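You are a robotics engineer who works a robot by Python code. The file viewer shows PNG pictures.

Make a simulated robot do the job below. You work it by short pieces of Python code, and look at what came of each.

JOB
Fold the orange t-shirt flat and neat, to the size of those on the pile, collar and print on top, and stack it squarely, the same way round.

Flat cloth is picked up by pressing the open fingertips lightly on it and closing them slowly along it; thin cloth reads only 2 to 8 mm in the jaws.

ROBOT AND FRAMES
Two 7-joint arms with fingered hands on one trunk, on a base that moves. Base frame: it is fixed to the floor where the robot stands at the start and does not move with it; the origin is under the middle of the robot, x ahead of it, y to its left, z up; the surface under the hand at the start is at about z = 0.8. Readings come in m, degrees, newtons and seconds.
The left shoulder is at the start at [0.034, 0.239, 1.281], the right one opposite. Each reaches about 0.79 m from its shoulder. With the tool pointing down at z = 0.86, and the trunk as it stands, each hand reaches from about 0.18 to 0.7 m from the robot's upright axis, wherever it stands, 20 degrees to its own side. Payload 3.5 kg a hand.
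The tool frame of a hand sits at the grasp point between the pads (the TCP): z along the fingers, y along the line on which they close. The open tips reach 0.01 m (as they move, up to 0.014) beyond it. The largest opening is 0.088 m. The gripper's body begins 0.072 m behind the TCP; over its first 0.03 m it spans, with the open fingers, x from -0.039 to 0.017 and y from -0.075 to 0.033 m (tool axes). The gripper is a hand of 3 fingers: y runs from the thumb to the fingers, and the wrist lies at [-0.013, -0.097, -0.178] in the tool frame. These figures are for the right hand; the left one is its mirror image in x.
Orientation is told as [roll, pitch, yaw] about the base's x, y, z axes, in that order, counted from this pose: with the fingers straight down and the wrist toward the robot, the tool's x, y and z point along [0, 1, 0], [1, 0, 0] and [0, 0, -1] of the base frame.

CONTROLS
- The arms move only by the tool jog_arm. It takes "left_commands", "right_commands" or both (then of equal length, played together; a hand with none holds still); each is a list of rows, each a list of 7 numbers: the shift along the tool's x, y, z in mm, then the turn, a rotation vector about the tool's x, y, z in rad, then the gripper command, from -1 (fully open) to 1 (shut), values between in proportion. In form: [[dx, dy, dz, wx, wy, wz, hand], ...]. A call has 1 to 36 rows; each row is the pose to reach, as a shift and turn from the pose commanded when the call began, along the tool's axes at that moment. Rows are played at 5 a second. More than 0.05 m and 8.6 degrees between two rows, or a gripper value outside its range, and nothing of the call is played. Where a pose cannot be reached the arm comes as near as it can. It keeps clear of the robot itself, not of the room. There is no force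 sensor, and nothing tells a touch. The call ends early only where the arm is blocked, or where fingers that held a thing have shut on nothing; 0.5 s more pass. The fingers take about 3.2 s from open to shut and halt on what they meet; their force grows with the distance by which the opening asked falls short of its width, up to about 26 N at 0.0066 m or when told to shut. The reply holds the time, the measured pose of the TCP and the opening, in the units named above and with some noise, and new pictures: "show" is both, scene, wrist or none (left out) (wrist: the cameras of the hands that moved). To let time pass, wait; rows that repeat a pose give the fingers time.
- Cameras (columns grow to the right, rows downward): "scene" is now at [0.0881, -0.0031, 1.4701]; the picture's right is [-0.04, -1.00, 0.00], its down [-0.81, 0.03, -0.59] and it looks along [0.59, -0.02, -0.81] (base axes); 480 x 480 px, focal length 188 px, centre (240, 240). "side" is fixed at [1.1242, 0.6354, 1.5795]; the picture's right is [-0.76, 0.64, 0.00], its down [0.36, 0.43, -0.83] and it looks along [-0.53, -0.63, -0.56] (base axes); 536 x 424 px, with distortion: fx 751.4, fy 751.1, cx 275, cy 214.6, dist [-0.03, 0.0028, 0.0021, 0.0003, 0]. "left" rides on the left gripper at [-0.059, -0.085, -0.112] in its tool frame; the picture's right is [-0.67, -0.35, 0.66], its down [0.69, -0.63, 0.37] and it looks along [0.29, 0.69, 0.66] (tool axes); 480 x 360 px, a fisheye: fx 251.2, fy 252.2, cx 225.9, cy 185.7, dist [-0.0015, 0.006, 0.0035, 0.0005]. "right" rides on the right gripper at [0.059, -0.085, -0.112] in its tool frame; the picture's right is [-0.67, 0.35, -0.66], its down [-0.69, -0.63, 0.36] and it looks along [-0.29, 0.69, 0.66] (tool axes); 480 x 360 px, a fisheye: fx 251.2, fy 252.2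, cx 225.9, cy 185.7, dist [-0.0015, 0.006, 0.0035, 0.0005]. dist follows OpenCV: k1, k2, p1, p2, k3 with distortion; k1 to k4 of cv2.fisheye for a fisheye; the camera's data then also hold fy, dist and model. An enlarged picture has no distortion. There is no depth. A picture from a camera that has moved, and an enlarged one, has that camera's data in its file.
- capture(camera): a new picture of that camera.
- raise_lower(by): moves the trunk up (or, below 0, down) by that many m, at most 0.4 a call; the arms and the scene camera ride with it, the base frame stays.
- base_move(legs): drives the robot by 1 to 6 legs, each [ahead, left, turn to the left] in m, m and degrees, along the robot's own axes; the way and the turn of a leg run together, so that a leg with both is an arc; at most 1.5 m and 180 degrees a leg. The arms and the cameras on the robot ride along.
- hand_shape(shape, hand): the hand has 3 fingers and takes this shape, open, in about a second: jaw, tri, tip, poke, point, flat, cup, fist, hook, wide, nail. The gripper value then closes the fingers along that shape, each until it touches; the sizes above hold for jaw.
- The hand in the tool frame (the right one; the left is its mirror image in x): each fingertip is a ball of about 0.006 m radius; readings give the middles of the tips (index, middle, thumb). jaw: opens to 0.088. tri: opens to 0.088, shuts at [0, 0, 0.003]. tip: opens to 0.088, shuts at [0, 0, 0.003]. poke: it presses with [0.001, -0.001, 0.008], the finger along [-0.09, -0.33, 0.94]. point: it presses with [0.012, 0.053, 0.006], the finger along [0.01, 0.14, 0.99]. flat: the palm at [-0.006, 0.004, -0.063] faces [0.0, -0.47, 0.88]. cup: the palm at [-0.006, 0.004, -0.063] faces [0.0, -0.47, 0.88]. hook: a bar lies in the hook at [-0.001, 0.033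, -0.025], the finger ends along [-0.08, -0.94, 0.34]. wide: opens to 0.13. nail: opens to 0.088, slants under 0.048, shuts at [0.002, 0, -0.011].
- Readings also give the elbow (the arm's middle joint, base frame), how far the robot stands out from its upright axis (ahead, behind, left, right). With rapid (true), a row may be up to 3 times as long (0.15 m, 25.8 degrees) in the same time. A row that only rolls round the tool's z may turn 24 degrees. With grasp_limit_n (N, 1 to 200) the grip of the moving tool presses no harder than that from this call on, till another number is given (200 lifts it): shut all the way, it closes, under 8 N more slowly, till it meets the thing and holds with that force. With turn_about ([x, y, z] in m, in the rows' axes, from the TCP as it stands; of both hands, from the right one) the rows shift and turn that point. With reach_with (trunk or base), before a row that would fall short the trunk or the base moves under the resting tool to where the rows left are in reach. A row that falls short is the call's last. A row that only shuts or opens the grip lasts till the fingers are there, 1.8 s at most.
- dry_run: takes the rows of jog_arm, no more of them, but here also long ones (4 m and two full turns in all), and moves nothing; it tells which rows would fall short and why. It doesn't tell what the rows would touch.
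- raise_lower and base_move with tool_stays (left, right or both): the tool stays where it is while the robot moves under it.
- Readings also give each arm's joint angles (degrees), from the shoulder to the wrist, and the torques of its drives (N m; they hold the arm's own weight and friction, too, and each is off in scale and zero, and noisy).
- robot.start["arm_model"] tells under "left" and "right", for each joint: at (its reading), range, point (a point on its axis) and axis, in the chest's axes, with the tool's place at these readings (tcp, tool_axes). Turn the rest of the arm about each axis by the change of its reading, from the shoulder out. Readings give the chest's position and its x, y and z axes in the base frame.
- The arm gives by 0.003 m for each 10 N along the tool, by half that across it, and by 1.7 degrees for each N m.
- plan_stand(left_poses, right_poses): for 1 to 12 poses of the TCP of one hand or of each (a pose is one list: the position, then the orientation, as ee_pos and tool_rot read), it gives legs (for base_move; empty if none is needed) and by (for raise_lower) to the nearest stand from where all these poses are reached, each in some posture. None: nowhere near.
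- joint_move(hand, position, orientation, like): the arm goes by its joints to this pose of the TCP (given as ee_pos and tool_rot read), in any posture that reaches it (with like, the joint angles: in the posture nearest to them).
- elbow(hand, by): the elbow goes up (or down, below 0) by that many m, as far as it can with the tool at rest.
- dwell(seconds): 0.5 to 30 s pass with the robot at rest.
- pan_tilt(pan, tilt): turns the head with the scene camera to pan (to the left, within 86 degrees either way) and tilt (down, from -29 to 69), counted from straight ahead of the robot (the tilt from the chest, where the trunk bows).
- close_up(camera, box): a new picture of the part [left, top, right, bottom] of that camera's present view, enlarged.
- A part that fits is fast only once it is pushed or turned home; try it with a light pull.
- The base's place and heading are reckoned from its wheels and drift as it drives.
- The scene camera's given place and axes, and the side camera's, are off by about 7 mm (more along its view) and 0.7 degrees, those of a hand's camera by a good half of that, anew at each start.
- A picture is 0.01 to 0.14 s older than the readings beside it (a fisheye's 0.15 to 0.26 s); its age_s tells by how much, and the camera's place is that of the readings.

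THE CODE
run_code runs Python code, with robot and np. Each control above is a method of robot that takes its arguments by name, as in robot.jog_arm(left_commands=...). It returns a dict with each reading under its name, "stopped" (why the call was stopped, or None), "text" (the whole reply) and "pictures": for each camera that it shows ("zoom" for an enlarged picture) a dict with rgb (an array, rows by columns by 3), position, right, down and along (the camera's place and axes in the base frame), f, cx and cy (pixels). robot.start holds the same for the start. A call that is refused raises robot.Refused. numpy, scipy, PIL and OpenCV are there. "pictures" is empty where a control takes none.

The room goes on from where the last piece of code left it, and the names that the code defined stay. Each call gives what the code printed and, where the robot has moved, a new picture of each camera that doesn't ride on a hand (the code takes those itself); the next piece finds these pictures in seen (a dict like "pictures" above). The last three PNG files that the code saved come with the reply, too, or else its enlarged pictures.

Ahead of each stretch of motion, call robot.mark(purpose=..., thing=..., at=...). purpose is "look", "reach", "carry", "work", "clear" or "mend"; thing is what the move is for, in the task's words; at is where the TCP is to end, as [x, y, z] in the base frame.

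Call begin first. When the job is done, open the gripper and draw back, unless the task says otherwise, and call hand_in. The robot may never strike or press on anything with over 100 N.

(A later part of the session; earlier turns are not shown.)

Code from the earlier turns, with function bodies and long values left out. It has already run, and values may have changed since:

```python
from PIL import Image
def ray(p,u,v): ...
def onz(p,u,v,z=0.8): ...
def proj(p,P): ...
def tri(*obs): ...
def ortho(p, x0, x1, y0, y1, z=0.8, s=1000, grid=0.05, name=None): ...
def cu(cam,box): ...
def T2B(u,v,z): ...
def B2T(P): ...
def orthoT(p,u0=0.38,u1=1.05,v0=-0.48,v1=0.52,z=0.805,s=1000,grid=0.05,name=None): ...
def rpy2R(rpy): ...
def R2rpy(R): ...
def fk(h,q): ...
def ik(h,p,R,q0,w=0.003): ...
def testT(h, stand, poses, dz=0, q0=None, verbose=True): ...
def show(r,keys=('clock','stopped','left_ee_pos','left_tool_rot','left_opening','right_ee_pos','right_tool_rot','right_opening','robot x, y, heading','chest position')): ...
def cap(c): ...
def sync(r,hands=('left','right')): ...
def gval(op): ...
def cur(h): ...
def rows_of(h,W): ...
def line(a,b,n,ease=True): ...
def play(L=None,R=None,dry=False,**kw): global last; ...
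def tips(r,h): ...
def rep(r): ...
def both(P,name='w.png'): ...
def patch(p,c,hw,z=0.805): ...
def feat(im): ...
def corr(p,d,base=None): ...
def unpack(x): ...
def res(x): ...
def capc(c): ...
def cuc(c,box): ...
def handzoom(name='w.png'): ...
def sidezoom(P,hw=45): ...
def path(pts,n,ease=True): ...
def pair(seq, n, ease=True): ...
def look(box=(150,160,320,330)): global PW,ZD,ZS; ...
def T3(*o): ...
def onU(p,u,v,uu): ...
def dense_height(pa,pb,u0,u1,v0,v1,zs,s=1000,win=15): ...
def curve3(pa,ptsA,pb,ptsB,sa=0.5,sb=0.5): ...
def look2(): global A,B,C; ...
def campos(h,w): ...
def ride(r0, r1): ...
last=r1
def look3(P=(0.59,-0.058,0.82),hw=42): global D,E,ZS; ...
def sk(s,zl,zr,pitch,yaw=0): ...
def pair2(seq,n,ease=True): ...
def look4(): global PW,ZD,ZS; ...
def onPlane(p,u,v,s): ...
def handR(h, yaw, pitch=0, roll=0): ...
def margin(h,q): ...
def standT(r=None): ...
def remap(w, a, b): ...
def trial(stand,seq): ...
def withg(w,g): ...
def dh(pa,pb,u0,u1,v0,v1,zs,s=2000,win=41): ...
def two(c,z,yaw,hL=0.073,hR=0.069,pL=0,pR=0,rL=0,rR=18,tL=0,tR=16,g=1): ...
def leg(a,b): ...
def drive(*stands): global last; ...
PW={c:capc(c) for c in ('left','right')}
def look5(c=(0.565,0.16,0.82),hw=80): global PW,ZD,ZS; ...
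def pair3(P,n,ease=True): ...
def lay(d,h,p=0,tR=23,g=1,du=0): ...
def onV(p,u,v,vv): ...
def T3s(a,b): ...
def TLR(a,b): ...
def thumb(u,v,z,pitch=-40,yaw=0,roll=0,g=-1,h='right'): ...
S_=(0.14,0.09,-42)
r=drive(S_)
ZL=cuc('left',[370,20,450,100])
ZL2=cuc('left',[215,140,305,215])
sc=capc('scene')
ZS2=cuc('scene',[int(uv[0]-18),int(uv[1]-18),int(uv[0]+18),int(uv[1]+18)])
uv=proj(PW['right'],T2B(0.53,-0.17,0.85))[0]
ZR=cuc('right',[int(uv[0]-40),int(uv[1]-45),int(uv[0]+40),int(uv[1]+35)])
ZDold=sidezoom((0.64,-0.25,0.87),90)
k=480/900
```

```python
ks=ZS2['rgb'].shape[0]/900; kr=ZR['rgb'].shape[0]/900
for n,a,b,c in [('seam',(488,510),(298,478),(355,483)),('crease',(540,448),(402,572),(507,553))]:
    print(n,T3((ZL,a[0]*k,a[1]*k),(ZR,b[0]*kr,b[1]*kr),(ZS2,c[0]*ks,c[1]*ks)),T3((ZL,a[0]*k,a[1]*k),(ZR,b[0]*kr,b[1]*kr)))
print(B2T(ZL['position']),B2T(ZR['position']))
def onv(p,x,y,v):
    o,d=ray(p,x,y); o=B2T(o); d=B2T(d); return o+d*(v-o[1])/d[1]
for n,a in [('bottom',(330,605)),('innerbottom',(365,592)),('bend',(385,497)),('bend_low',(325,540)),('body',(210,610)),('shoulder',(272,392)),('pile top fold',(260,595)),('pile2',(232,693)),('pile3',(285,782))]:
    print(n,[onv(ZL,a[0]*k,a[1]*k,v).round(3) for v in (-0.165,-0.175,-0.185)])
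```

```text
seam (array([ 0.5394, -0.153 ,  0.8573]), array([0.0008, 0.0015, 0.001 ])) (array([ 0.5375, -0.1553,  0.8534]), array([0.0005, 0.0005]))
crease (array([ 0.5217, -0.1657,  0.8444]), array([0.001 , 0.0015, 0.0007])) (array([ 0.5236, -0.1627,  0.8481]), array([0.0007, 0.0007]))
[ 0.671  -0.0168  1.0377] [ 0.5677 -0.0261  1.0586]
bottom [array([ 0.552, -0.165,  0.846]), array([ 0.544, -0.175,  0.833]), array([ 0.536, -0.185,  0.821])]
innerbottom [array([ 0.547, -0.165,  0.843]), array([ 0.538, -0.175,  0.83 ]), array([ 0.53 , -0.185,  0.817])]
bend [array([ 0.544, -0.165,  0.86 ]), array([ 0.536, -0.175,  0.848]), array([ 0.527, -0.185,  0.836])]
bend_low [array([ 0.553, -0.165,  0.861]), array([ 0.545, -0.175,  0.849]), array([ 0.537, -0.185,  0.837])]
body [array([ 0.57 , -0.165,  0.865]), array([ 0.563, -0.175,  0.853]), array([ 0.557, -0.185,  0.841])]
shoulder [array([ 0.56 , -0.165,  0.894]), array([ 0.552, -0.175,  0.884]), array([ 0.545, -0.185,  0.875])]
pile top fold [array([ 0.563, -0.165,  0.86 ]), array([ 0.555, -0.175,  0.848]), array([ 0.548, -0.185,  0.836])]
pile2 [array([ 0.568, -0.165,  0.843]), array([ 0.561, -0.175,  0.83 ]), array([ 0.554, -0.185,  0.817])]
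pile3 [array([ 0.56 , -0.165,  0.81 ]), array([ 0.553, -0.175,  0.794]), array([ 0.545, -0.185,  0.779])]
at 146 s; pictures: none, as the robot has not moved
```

```python
W0=thumb(0.498,-0.172,0.852)
mid=[0.545,-0.135,0.937]+handR('right',-30,-20,10)+[-0.6]
mid2=thumb(0.492,-0.165,0.878,-35,-7,2,g=-0.95)
Rr=path([cur('right'),mid,mid2,W0],15)
play(None,Rr,dry=True)
o=testT('right',standT(),[w[:6] for w in Rr[::2]],q0=np.array(last['right_joint angles']))
robot.mark(purpose='mend',thing='orange t-shirt',at=T2B(*W0[:3]).tolist())
r=play(None,Rr)
print(tips(r,'right').round(4),B2T(np.array(r['right_elbow'])))
def look6(c=(0.545,-0.17,0.86),hl=45,hr=70,hs=22):
    global PW,ZL,ZR,ZS2
    PW={k_:capc(k_) for k_ in ('left','right')}
    def z(cam,p,h):
        uv=proj(p,T2B(*c))[0]; H,W_=p['rgb'].shape[:2]
        x=int(np.clip(uv[0],h,W_-h)); y=int(np.clip(uv[1],h,H-h))
        return cuc(cam,[x-h,y-h,x+h,y+h])
    ZL=z('left',PW['left'],hl); ZR=z('right',PW['right'],hr); ZS2=z('scene',capc('scene'),hs)
    for Z,n in ((ZL,'a.png'),(ZR,'b.png'),(ZS2,'c.png')): Image.fromarray(Z['rgb']).resize((900,900),Image.LANCZOS).save(n)
look6()
```

```text
every row is in reach
right fingertips at the last pose, as now bent (base frame): [[0.464, -0.357, 0.901], [0.458, -0.37, 0.901], [0.419, -0.345, 0.863]]
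right [  0.591  -0.112   0.933  19.068  -2.005 -58.371] q [ 77.   3. -90.  73.  55. -85. 150.] err 0.000 0.0 elbow [ 0.27 -0.24  1.19] wr [ 0.48 -0.06  1.09]
right [  0.575  -0.116   0.935  16.708  -6.789 -50.753] q [ 77.   7. -93.  80.  51. -84. 148.] err 0.000 0.0 elbow [ 0.26 -0.25  1.19] wr [ 0.45 -0.07  1.09]
right [  0.558  -0.124   0.937  13.665 -12.852 -41.175] q [ 78.  11. -98.  88.  43. -83. 146.] err 0.000 0.0 elbow [ 0.25 -0.27  1.2 ] wr [ 0.42 -0.08  1.08]
right [  0.546  -0.134   0.937  10.231 -19.554 -30.694] q [  79.   15. -103.   94.   32.  -79.  144.] err 0.000 0.0 elbow [ 0.24 -0.29  1.21] wr [ 0.39 -0.1   1.07]
right [  0.537  -0.151   0.93    6.479 -26.437 -19.972] q [  80.   19. -110.   96.   16.  -73.  144.] err 0.000 0.0 elbow [ 0.23 -0.31  1.21] wr [ 0.37 -0.13  1.04]
right [  0.533  -0.167   0.915   3.122 -32.64  -10.478] q [  78.   21. -115.   94.   -1.  -68.  148.] err 0.000 0.0 elbow [ 0.22 -0.32  1.21] wr [ 0.35 -0.16  1.01]
right [  0.533  -0.171   0.899   1.064 -37.197  -3.863] q [  76.   20. -119.   89.  -14.  -66.  154.] err 0.000 0.0 elbow [ 0.21 -0.32  1.19] wr [ 0.35 -0.17  0.98]
right [  0.536  -0.172   0.885  -0.    -40.     -0.   ] q [  74.   19. -121.   84.  -23.  -65.  159.] err 0.000 0.0 elbow [ 0.21 -0.31  1.18] wr [ 0.35 -0.18  0.96]
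t 150.4 stopped None
left T [ 0.7395 -0.0887  0.9306] d(mm) [ 0.5 -1.6 -0.4] rpy [  0.1  -0.2 -81.3] open 0.049 tq [13.44, 6.82, 4.29, 3.6, 0.2, 0.4, 0.11]
    tips [[-0.0052, 0.0298, 0.0045], [0.0092, 0.03, 0.003], [0.0009, -0.0304, 0.003]] q [37.0, 40.8, -24.8, 74.2, 83.7, -70.7, -5.2]
right T [ 0.5371 -0.1724  0.8848] d(mm) [ 1.5 -0.4 -0.1] rpy [  0.2 -40.1   0.2] open 0.0832 tq [12.08, 1.88, 4.28, 0.43, -0.22, -0.39, -0.01]
    tips [[0.0039, 0.0501, 0.002], [-0.0093, 0.0493, 0.0024], [-0.0004, -0.0502, 0.0008]] q [67.8, 22.1, -112.1, 84.2, -28.7, -58.6, 150.1]
[[ 0.5767 -0.1683  0.9156]
 [ 0.5765 -0.1815  0.9147]
 [ 0.4993 -0.1729  0.8519]] [ 0.1878 -0.3189  1.159 ]
at 150 s; pictures: scene, side, a.png, b.png, c.png
```

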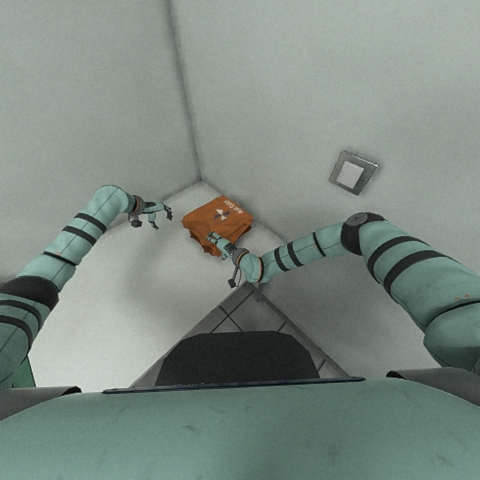

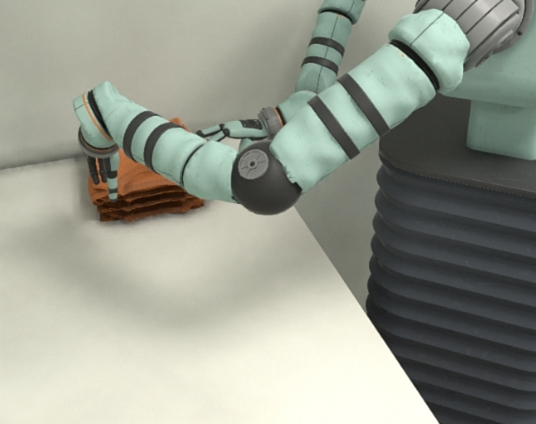

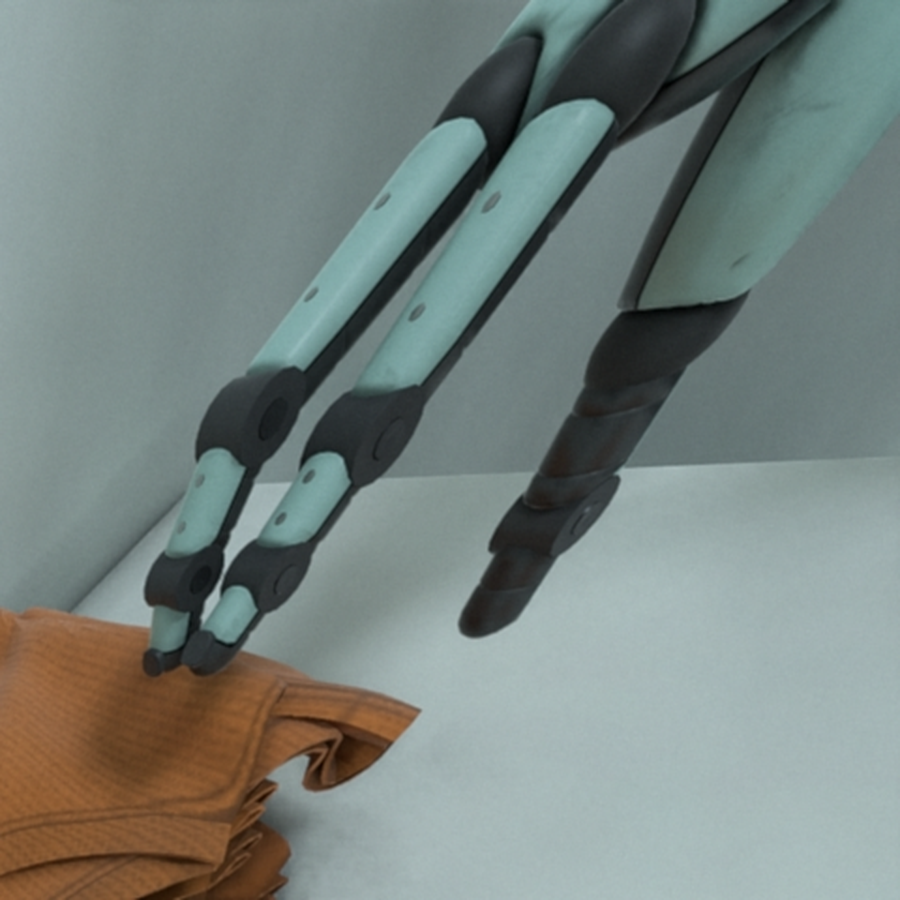

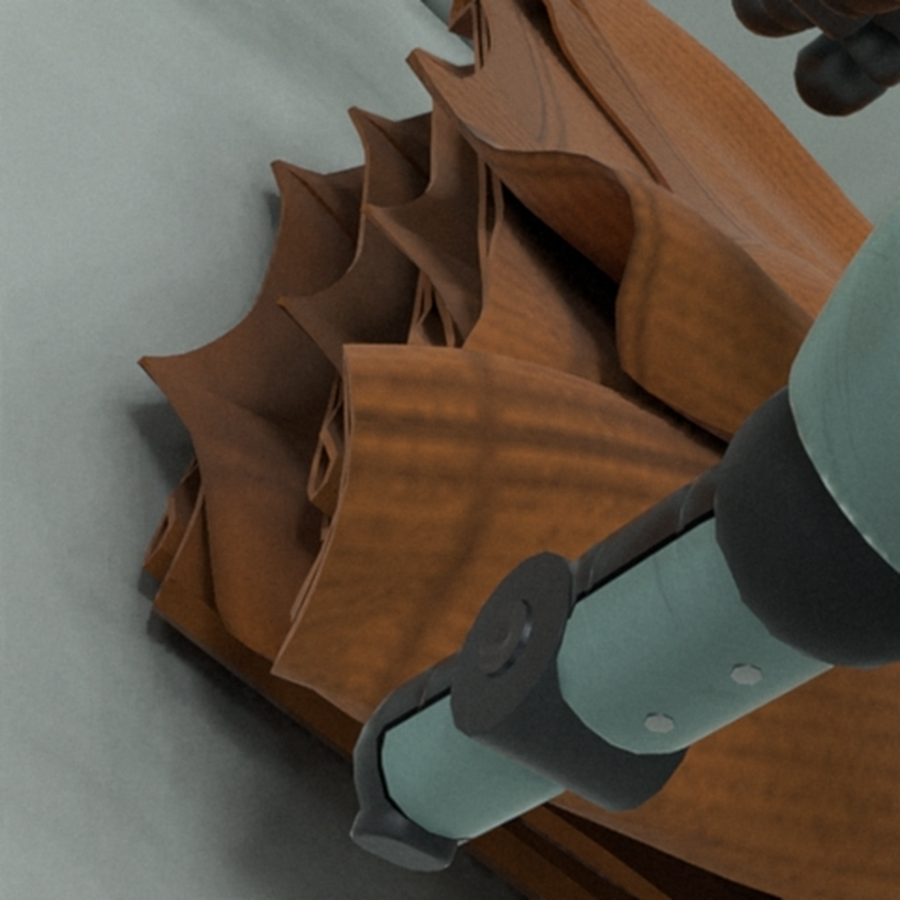

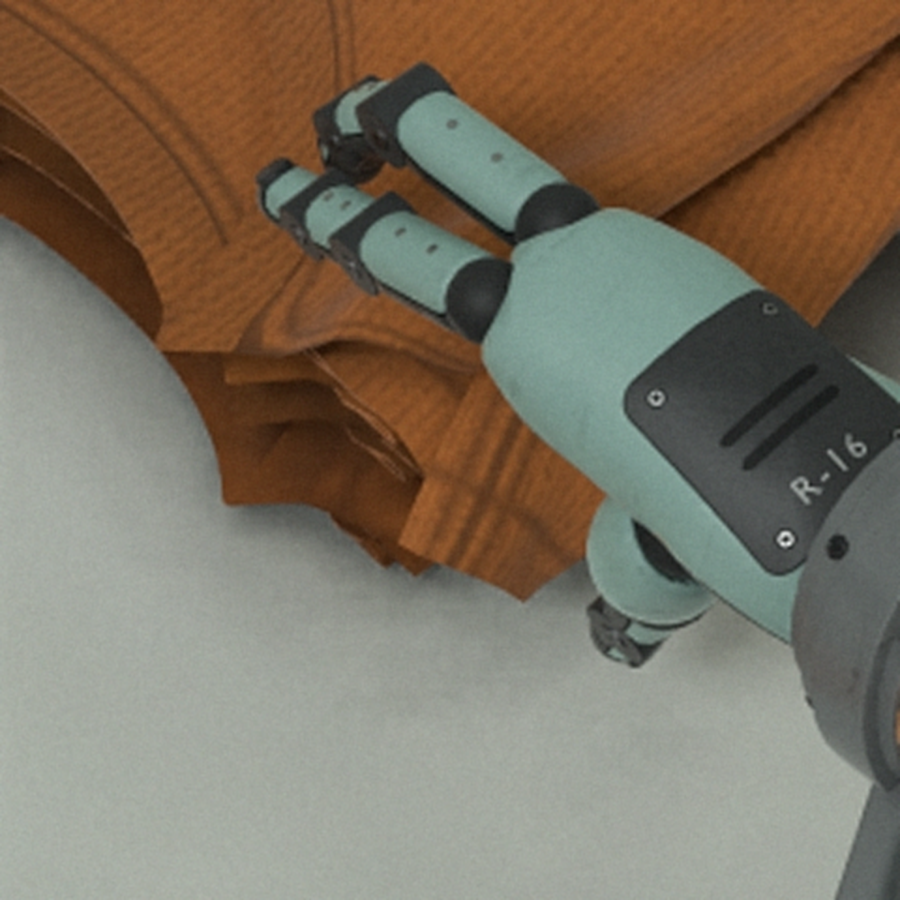

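```python
def t3(l=None,r_=None,s=None):
    o=[]
    for Z,a in ((ZL,l),(ZR,r_),(ZS2,s)):
        if a is not None:
            kk=Z['rgb'].shape[0]/900; o.append((Z,a[0]*kk,a[1]*kk))
    X,e=T3(*o); return X.round(4),e
print('S',t3((390,743),(345,346),(400,542)),t3((390,743),(345,346)))
print('C',t3((421,710),(272,668),(524,600)),t3((421,710),(272,668)))
print('sh top',t3((285,683),(635,200)))
print('sh low',t3((272,716),(622,365)))
print('collar tip',t3((222,865),(412,50),(160,340)))
print('thumb',t3((488,615),(405,820),(625,645)))
def pj(Z,P): return (proj(Z,T2B(*P))[0]*900/Z['rgb'].shape[0]).round()
tp=tips(last,'right')[2]
print(pj(ZL,tp),pj(ZR,tp),pj(ZS2,tp))
```

```text
S (array([ 0.5409, -0.153 ,  0.8562]), array([0.0005, 0.0012, 0.0009])) (array([ 0.5405, -0.1526,  0.856 ]), array([0.0008, 0.0008]))
C (array([ 0.52  , -0.1665,  0.8394]), array([0.0028, 0.0048, 0.004 ])) (array([ 0.5169, -0.1667,  0.8379]), array([0.0029, 0.0029]))
sh top (array([ 0.5561, -0.1686,  0.8874]), array([0.0009, 0.0009]))
sh low (array([ 0.552 , -0.1804,  0.8708]), array([0.001, 0.001]))
collar tip (array([ 0.5964, -0.1422,  0.8732]), array([0.0009, 0.0015, 0.0023]))
thumb (array([ 0.4972, -0.1733,  0.8485]), array([0.0021, 0.0026, 0.0027]))
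[486. 618.] [444. 741.] [629. 633.]
at 150 s; pictures: none, as the robot has not moved
```

```python
pts=[(0.510,-0.176,0.841),(0.523,-0.177,0.838),(0.532,-0.176,0.843),(0.535,-0.175,0.857)]
Rr=path([cur('right')]+[thumb(*p) for p in pts],8)
robot.mark(purpose='mend',thing='orange t-shirt',at=T2B(*Rr[-1][:3]).tolist())
r=play(None,Rr)
print(tips(r,'right').round(4),B2T(np.array(r['right_elbow'])))
look6(hl=35,hr=65)
```

```text
t 152.4 stopped None
left T [ 0.7396 -0.0885  0.9306] d(mm) [ 0.6 -1.5 -0.4] rpy [  0.1  -0.2 -81.3] open 0.049 tq [13.36, 6.89, 4.63, 3.86, 0.21, 0.39, 0.07]
    tips [[-0.0052, 0.0298, 0.0045], [0.0092, 0.03, 0.003], [0.0009, -0.0304, 0.003]] q [37.0, 40.8, -24.8, 74.1, 83.7, -70.7, -5.2]
right T [ 0.5734 -0.1751  0.8895] d(mm) [ 0.8 -0.1 -0.4] rpy [  0.1 -40.    0.1] open 0.0832 tq [12.43, 2.08, 4.45, -0.04, -0.32, -0.32, 0.04]
    tips [[0.0039, 0.0501, 0.002], [-0.0093, 0.0493, 0.0024], [0.0001, -0.0512, 0.0016]] q [67.4, 18.6, -107.7, 76.1, -31.0, -50.9, 148.0]
[[ 0.6131 -0.1712  0.9202]
 [ 0.6128 -0.1844  0.9193]
 [ 0.5353 -0.1751  0.8554]] [ 0.1995 -0.3048  1.153 ]
at 152 s; pictures: scene, side, a.png, b.png, c.png
```

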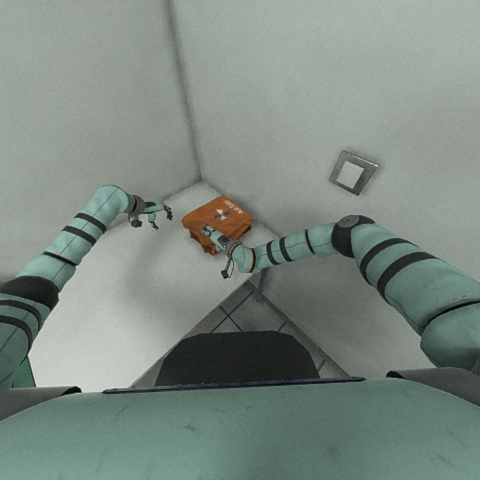

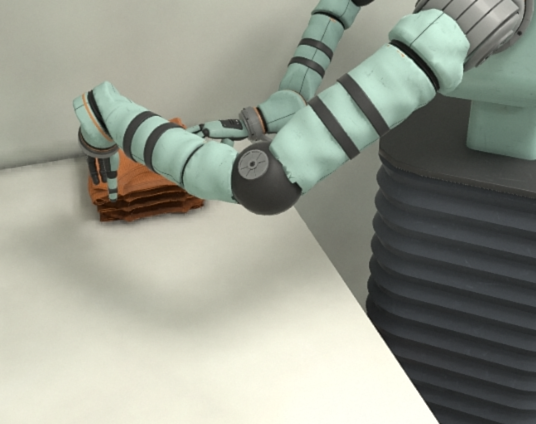

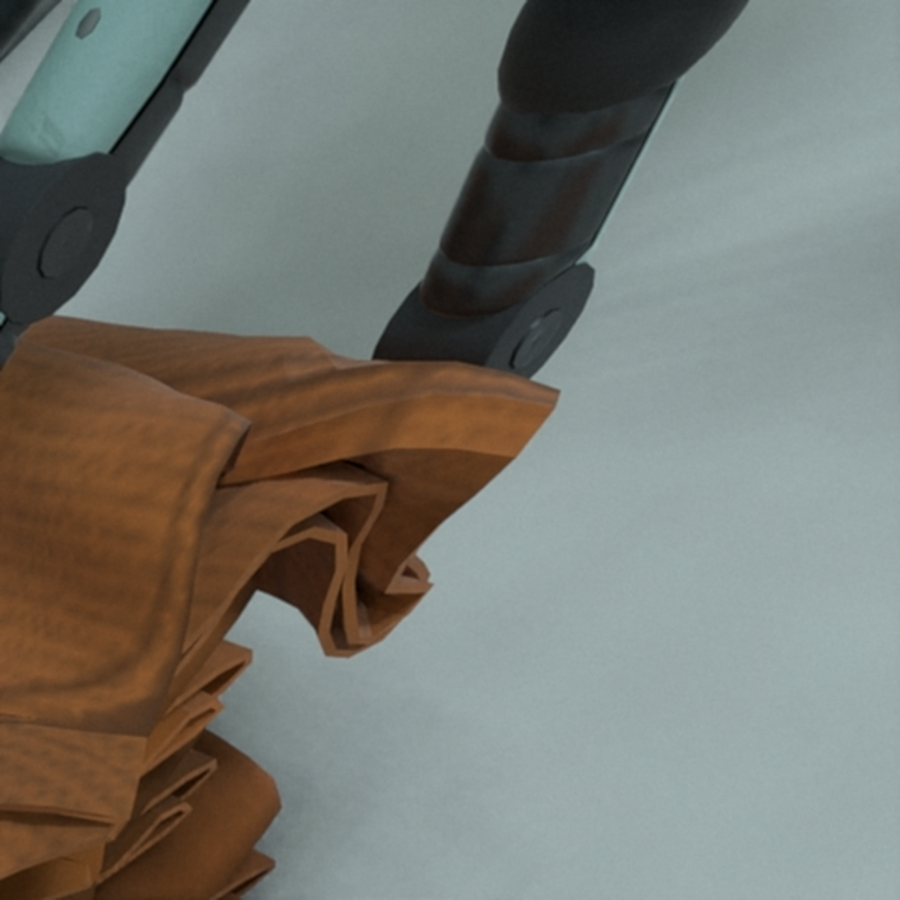

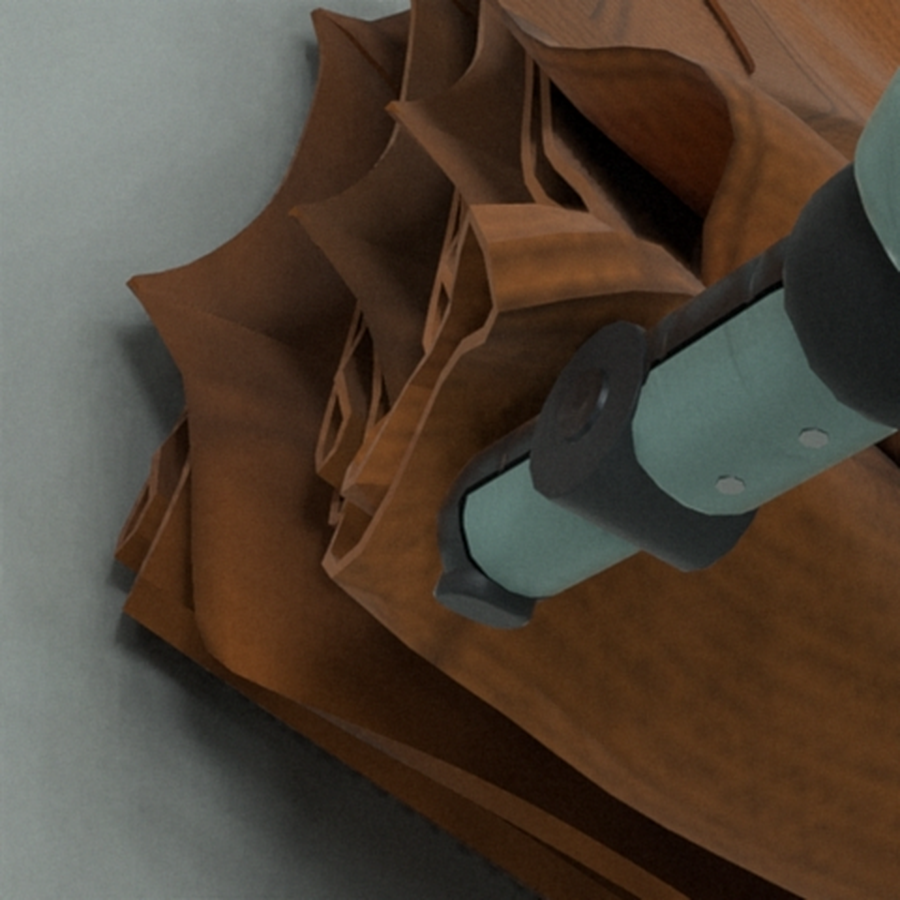

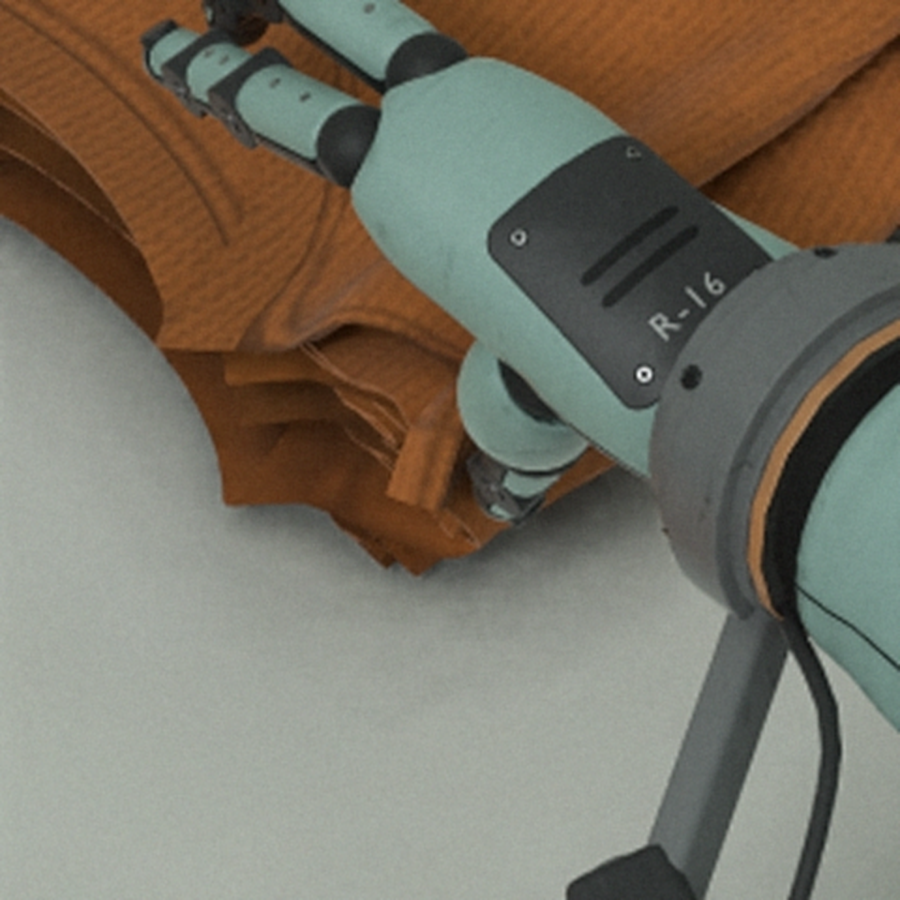

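```python
print('S',t3((515,457),(470,207),(388,495)))
print('C',t3((559,391),(497,308),(440,508)))
print('D',t3((432,585),(330,575)))
print('sh top',t3((250,423),(725,105)))
print('sh low',t3((222,480),(703,275)))
print('bend',t3((387,485),None,(405,428)))
```

```text
S (array([ 0.5411, -0.1533,  0.8725]), array([0.0005, 0.0005, 0.0007]))
C (array([ 0.5324, -0.1583,  0.8716]), array([0.0008, 0.0008, 0.0012]))
D (array([ 0.535 , -0.1681,  0.8409]), array([0.0005, 0.0005]))
sh top (array([ 0.5576, -0.1701,  0.8901]), array([0., 0.]))
sh low (array([ 0.554 , -0.1804,  0.8759]), array([0.0006, 0.0006]))
bend (array([ 0.5488, -0.1627,  0.8746]), array([0.0017, 0.0017]))
at 152 s; pictures: none, as the robot has not moved
```

```python
pts=[(0.537,-0.173,0.865,-37),(0.543,-0.171,0.873,-32),(0.551,-0.169,0.877,-28)]
Rr=path([cur('right')]+[thumb(*p) for p in pts],6)
robot.mark(purpose='mend',thing='orange t-shirt',at=T2B(*Rr[-1][:3]).tolist())
r=play(None,Rr)
print(tips(r,'right').round(4),B2T(np.array(r['right_elbow'])))
look6(c=(0.55,-0.17,0.868),hl=35,hr=65)
```

```text
t 154.2 stopped None
left T [ 0.7395 -0.0886  0.9306] d(mm) [ 0.5 -1.5 -0.4] rpy [  0.1  -0.2 -81.3] open 0.049 tq [13.05, 6.73, 4.33, 3.79, 0.18, 0.43, -0.03]
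    tips [[-0.0052, 0.0298, 0.0045], [0.0092, 0.03, 0.003], [0.0009, -0.0304, 0.003]] q [37.0, 40.8, -24.8, 74.2, 83.7, -70.7, -5.2]
right T [ 0.5959 -0.1683  0.9009] d(mm) [ 1.2  0.7 -0.5] rpy [  0.  -28.1   0. ] open 0.0832 tq [13.53, 2.83, 4.59, -1.07, -0.28, -0.21, 0.02]
    tips [[0.0039, 0.0501, 0.002], [-0.0093, 0.0493, 0.0024], [0.0001, -0.0512, 0.0016]] q [77.9, 15.1, -110.9, 75.0, -8.6, -41.0, 135.3]
[[ 0.641  -0.1644  0.9227]
 [ 0.6405 -0.1776  0.922 ]
 [ 0.5515 -0.1682  0.8754]] [ 0.2353 -0.2921  1.2   ]
at 154 s; pictures: scene, side, a.png, b.png, c.png
```

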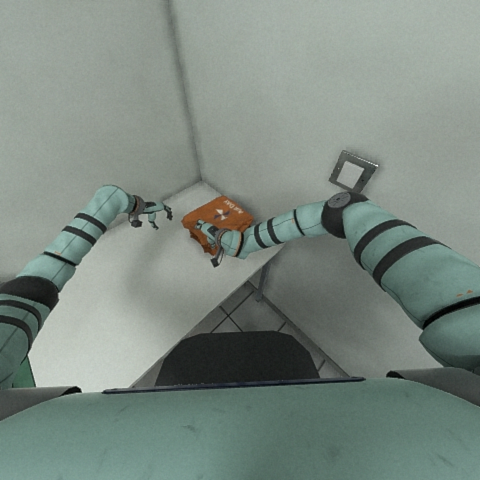

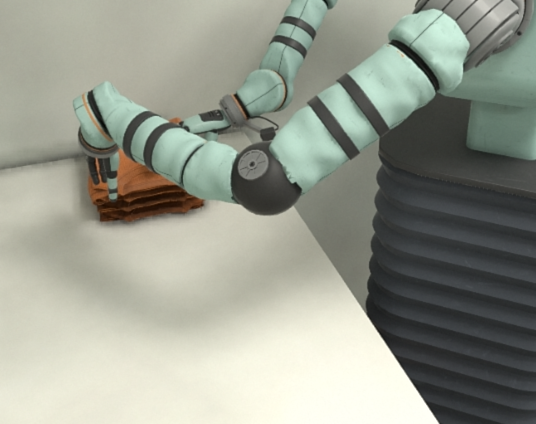

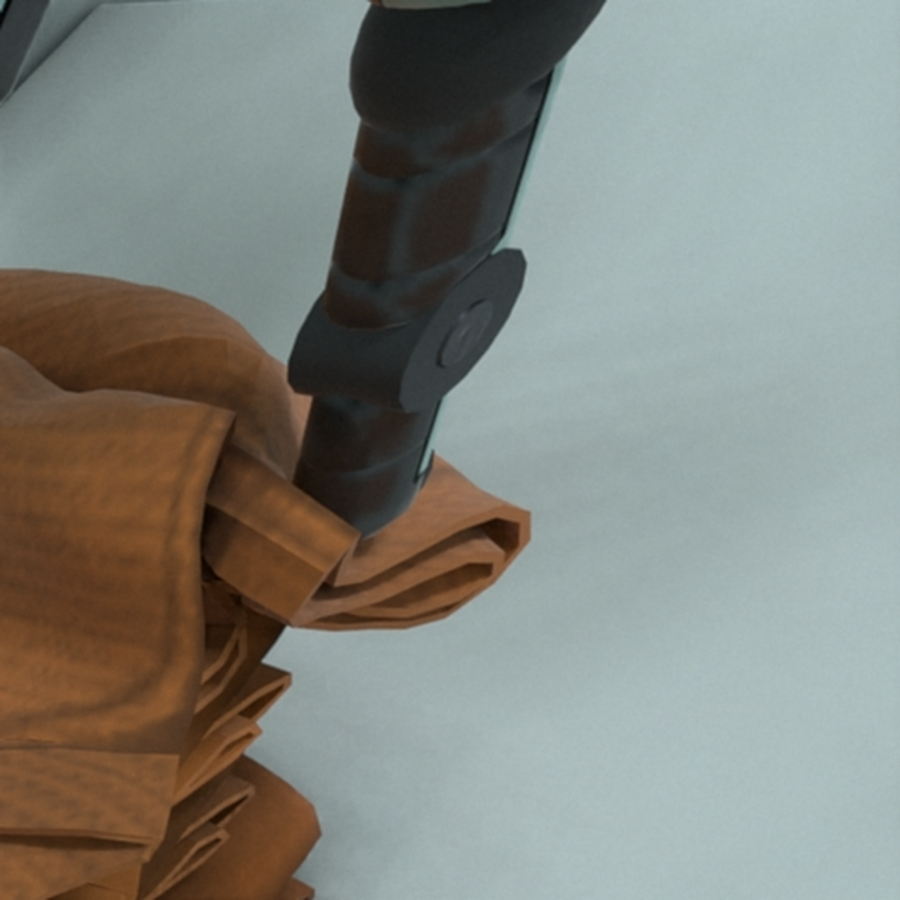

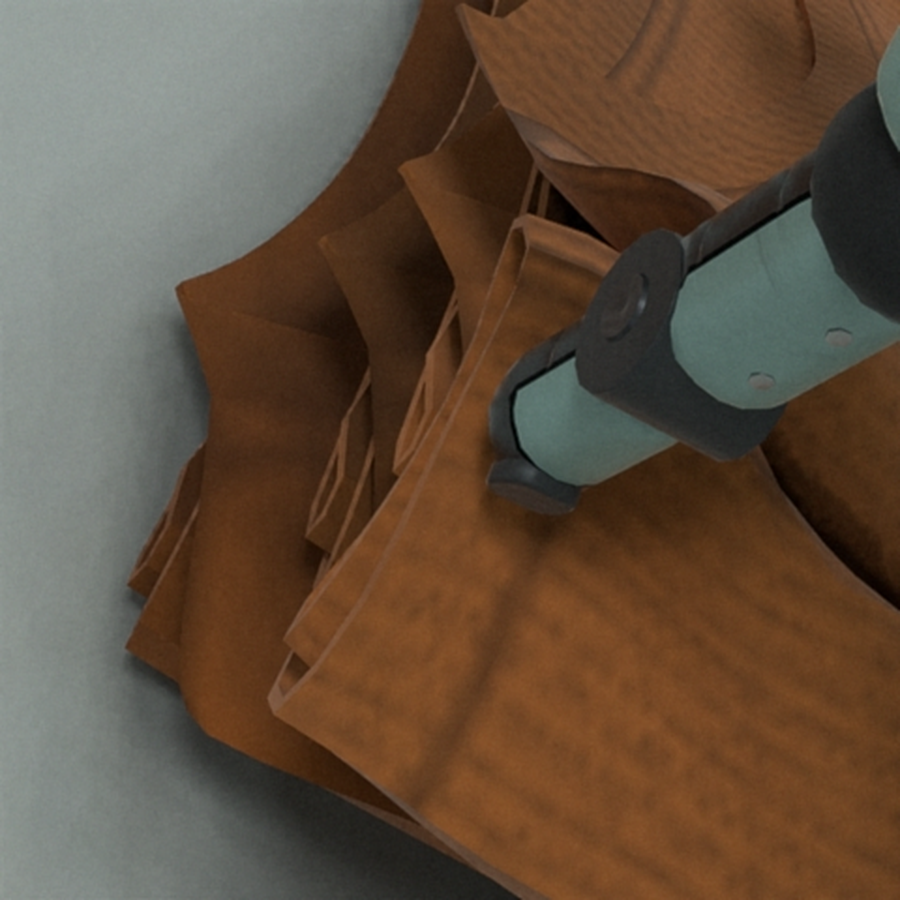

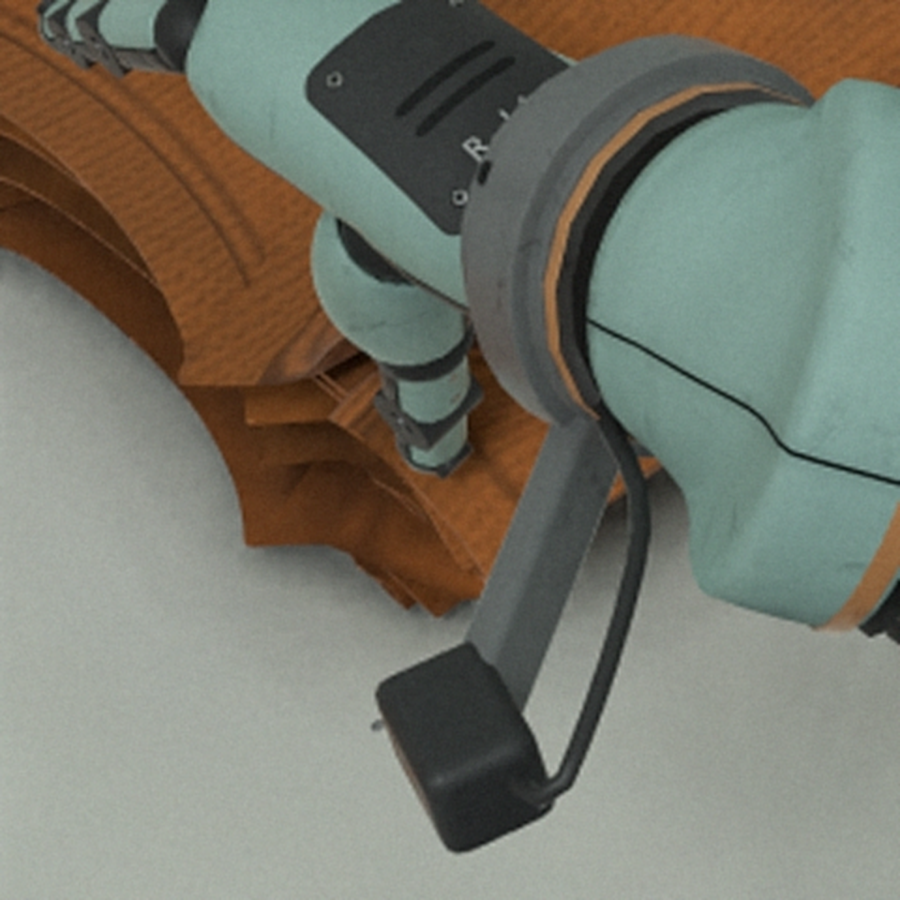

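```python
print('S',t3((290,624),(518,220),(330,415)))
print('C',t3((359,535),(528,232)))
print('apex',t3((528,512),(275,712)))
print('collar tip',t3((143,858),(462,6),(183,380)))
for n,a in [('shtop',(235,412)),('flapbump',(225,335))]:
    print(n,[onv(ZL,a[0]*k,a[1]*k,v).round(3) for v in (-0.168,-0.175,-0.2,-0.22)])
ZLb=ZL;ZRb=ZR
both(PW)
sc=capc('scene'); uv=proj(sc,T2B(0.63,-0.26,0.87))[0]; hw=48
ZS=cuc('scene',[int(uv[0]-hw),int(uv[1]-hw),int(uv[0]+hw),int(uv[1]+hw)]); Image.fromarray(ZS['rgb']).resize((900,900),Image.LANCZOS).save('o1.png')
Zl=cuc('left',[300,0,440,140]); Image.fromarray(Zl['rgb']).resize((900,900),Image.LANCZOS).save('o2.png')
```

```text
S (array([ 0.5682, -0.1578,  0.8769]), array([0.0006, 0.0012, 0.0015]))
C (array([ 0.5598, -0.1564,  0.8824]), array([0.0006, 0.0006]))
apex (array([ 0.531 , -0.1645,  0.8536]), array([0.002, 0.002]))
collar tip (array([ 0.597 , -0.1442,  0.8724]), array([0.0004, 0.0011, 0.0011]))
shtop [array([ 0.565, -0.168,  0.902]), array([ 0.56 , -0.175,  0.896]), array([ 0.542, -0.2  ,  0.873]), array([ 0.528, -0.22 ,  0.855])]
flapbump [array([ 0.565, -0.168,  0.912]), array([ 0.56 , -0.175,  0.907]), array([ 0.543, -0.2  ,  0.886]), array([ 0.528, -0.22 ,  0.869])]
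at 154 s; pictures: w.png, o1.png, o2.png
```

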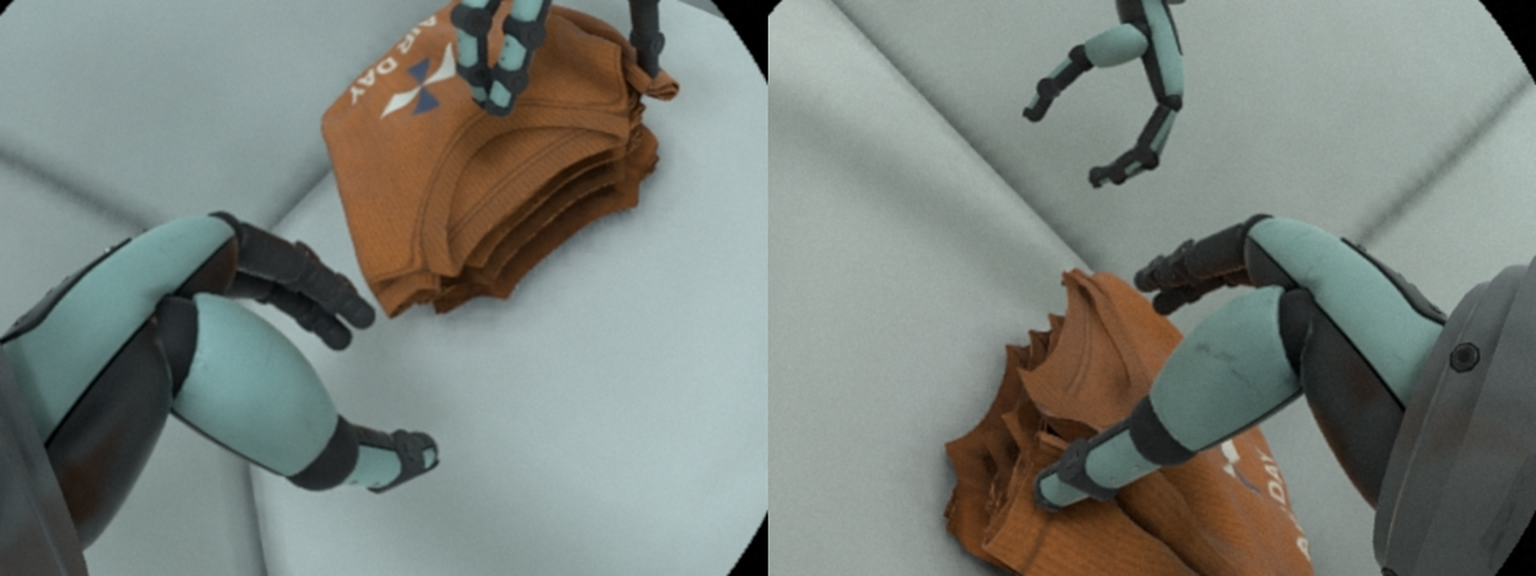

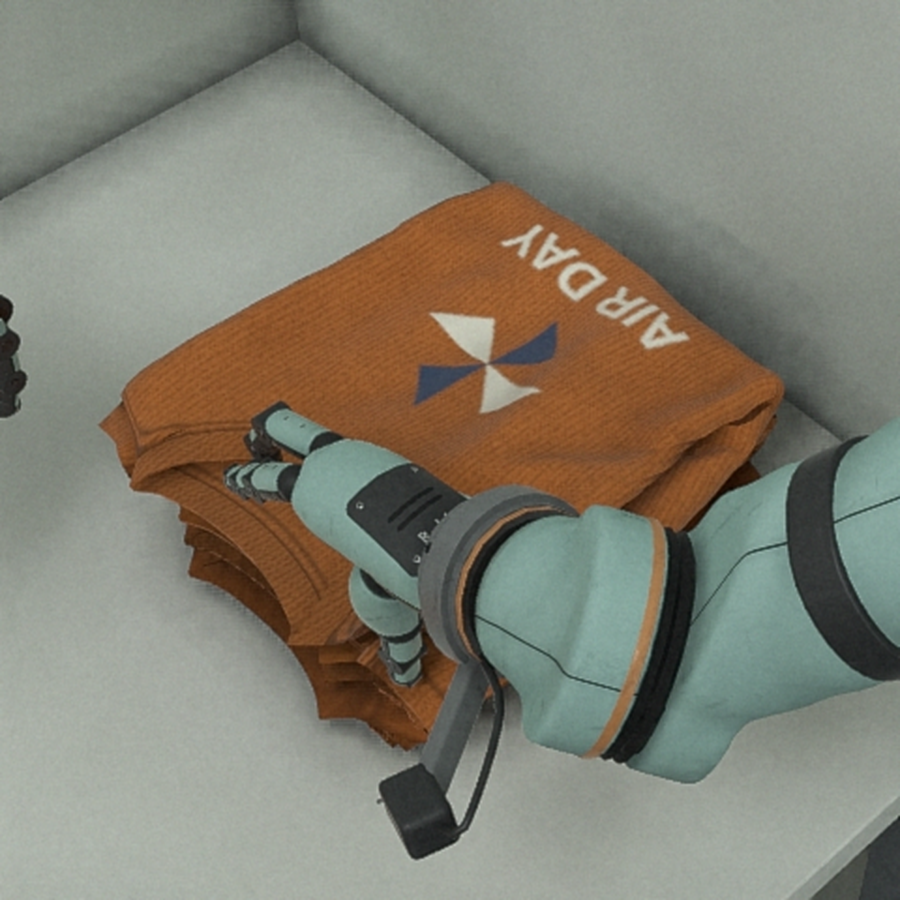

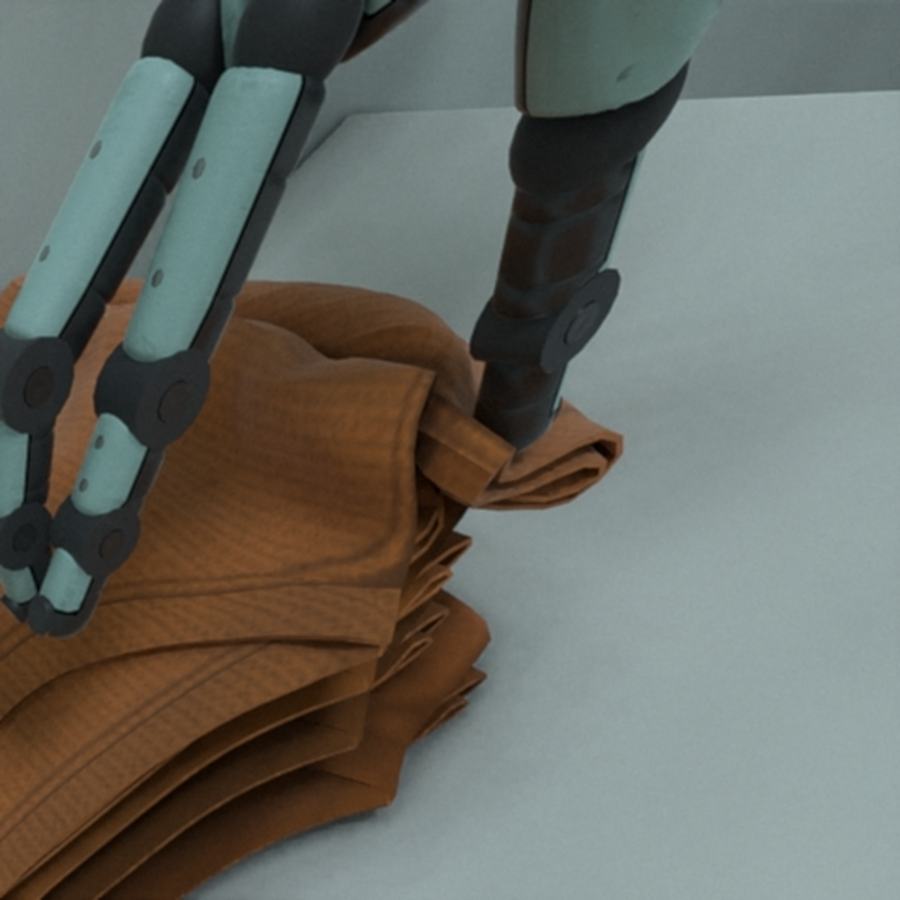

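```python
pts=[(0.561,-0.169,0.877,-33),(0.570,-0.169,0.877,-38)]
Rr=path([cur('right')]+[thumb(*p) for p in pts],5)
robot.mark(purpose='mend',thing='orange t-shirt',at=T2B(*Rr[-1][:3]).tolist())
r=play(None,Rr)
print(tips(r,'right').round(4),B2T(np.array(r['right_elbow'])))
look6(c=(0.565,-0.175,0.875),hl=50,hr=85,hs=28)
```

```text
t 155.4 stopped None
left T [ 0.7395 -0.0886  0.9306] d(mm) [ 0.5 -1.5 -0.4] rpy [  0.1  -0.2 -81.3] open 0.049 tq [13.57, 7.35, 4.33, 3.74, 0.19, 0.48, 0.04]
    tips [[-0.0052, 0.0298, 0.0045], [0.0092, 0.03, 0.003], [0.0009, -0.0304, 0.003]] q [37.0, 40.7, -24.8, 74.2, 83.7, -70.7, -5.2]
right T [ 0.6092 -0.1693  0.908 ] d(mm) [ 0.5 -0.3 -0.6] rpy [  0.1 -37.6  -0.1] open 0.0832 tq [12.59, 2.24, 4.71, -0.66, -0.23, -0.41, 0.02]
    tips [[0.0039, 0.0501, 0.002], [-0.0093, 0.0493, 0.0024], [0.0001, -0.0512, 0.0016]] q [71.7, 14.6, -106.5, 71.0, -24.5, -44.9, 143.5]
[[ 0.6502 -0.1655  0.937 ]
 [ 0.6498 -0.1787  0.9362]
 [ 0.5697 -0.1691  0.8755]] [ 0.2235 -0.2891  1.17  ]
at 155 s; pictures: scene, side, a.png, b.png, c.png
```

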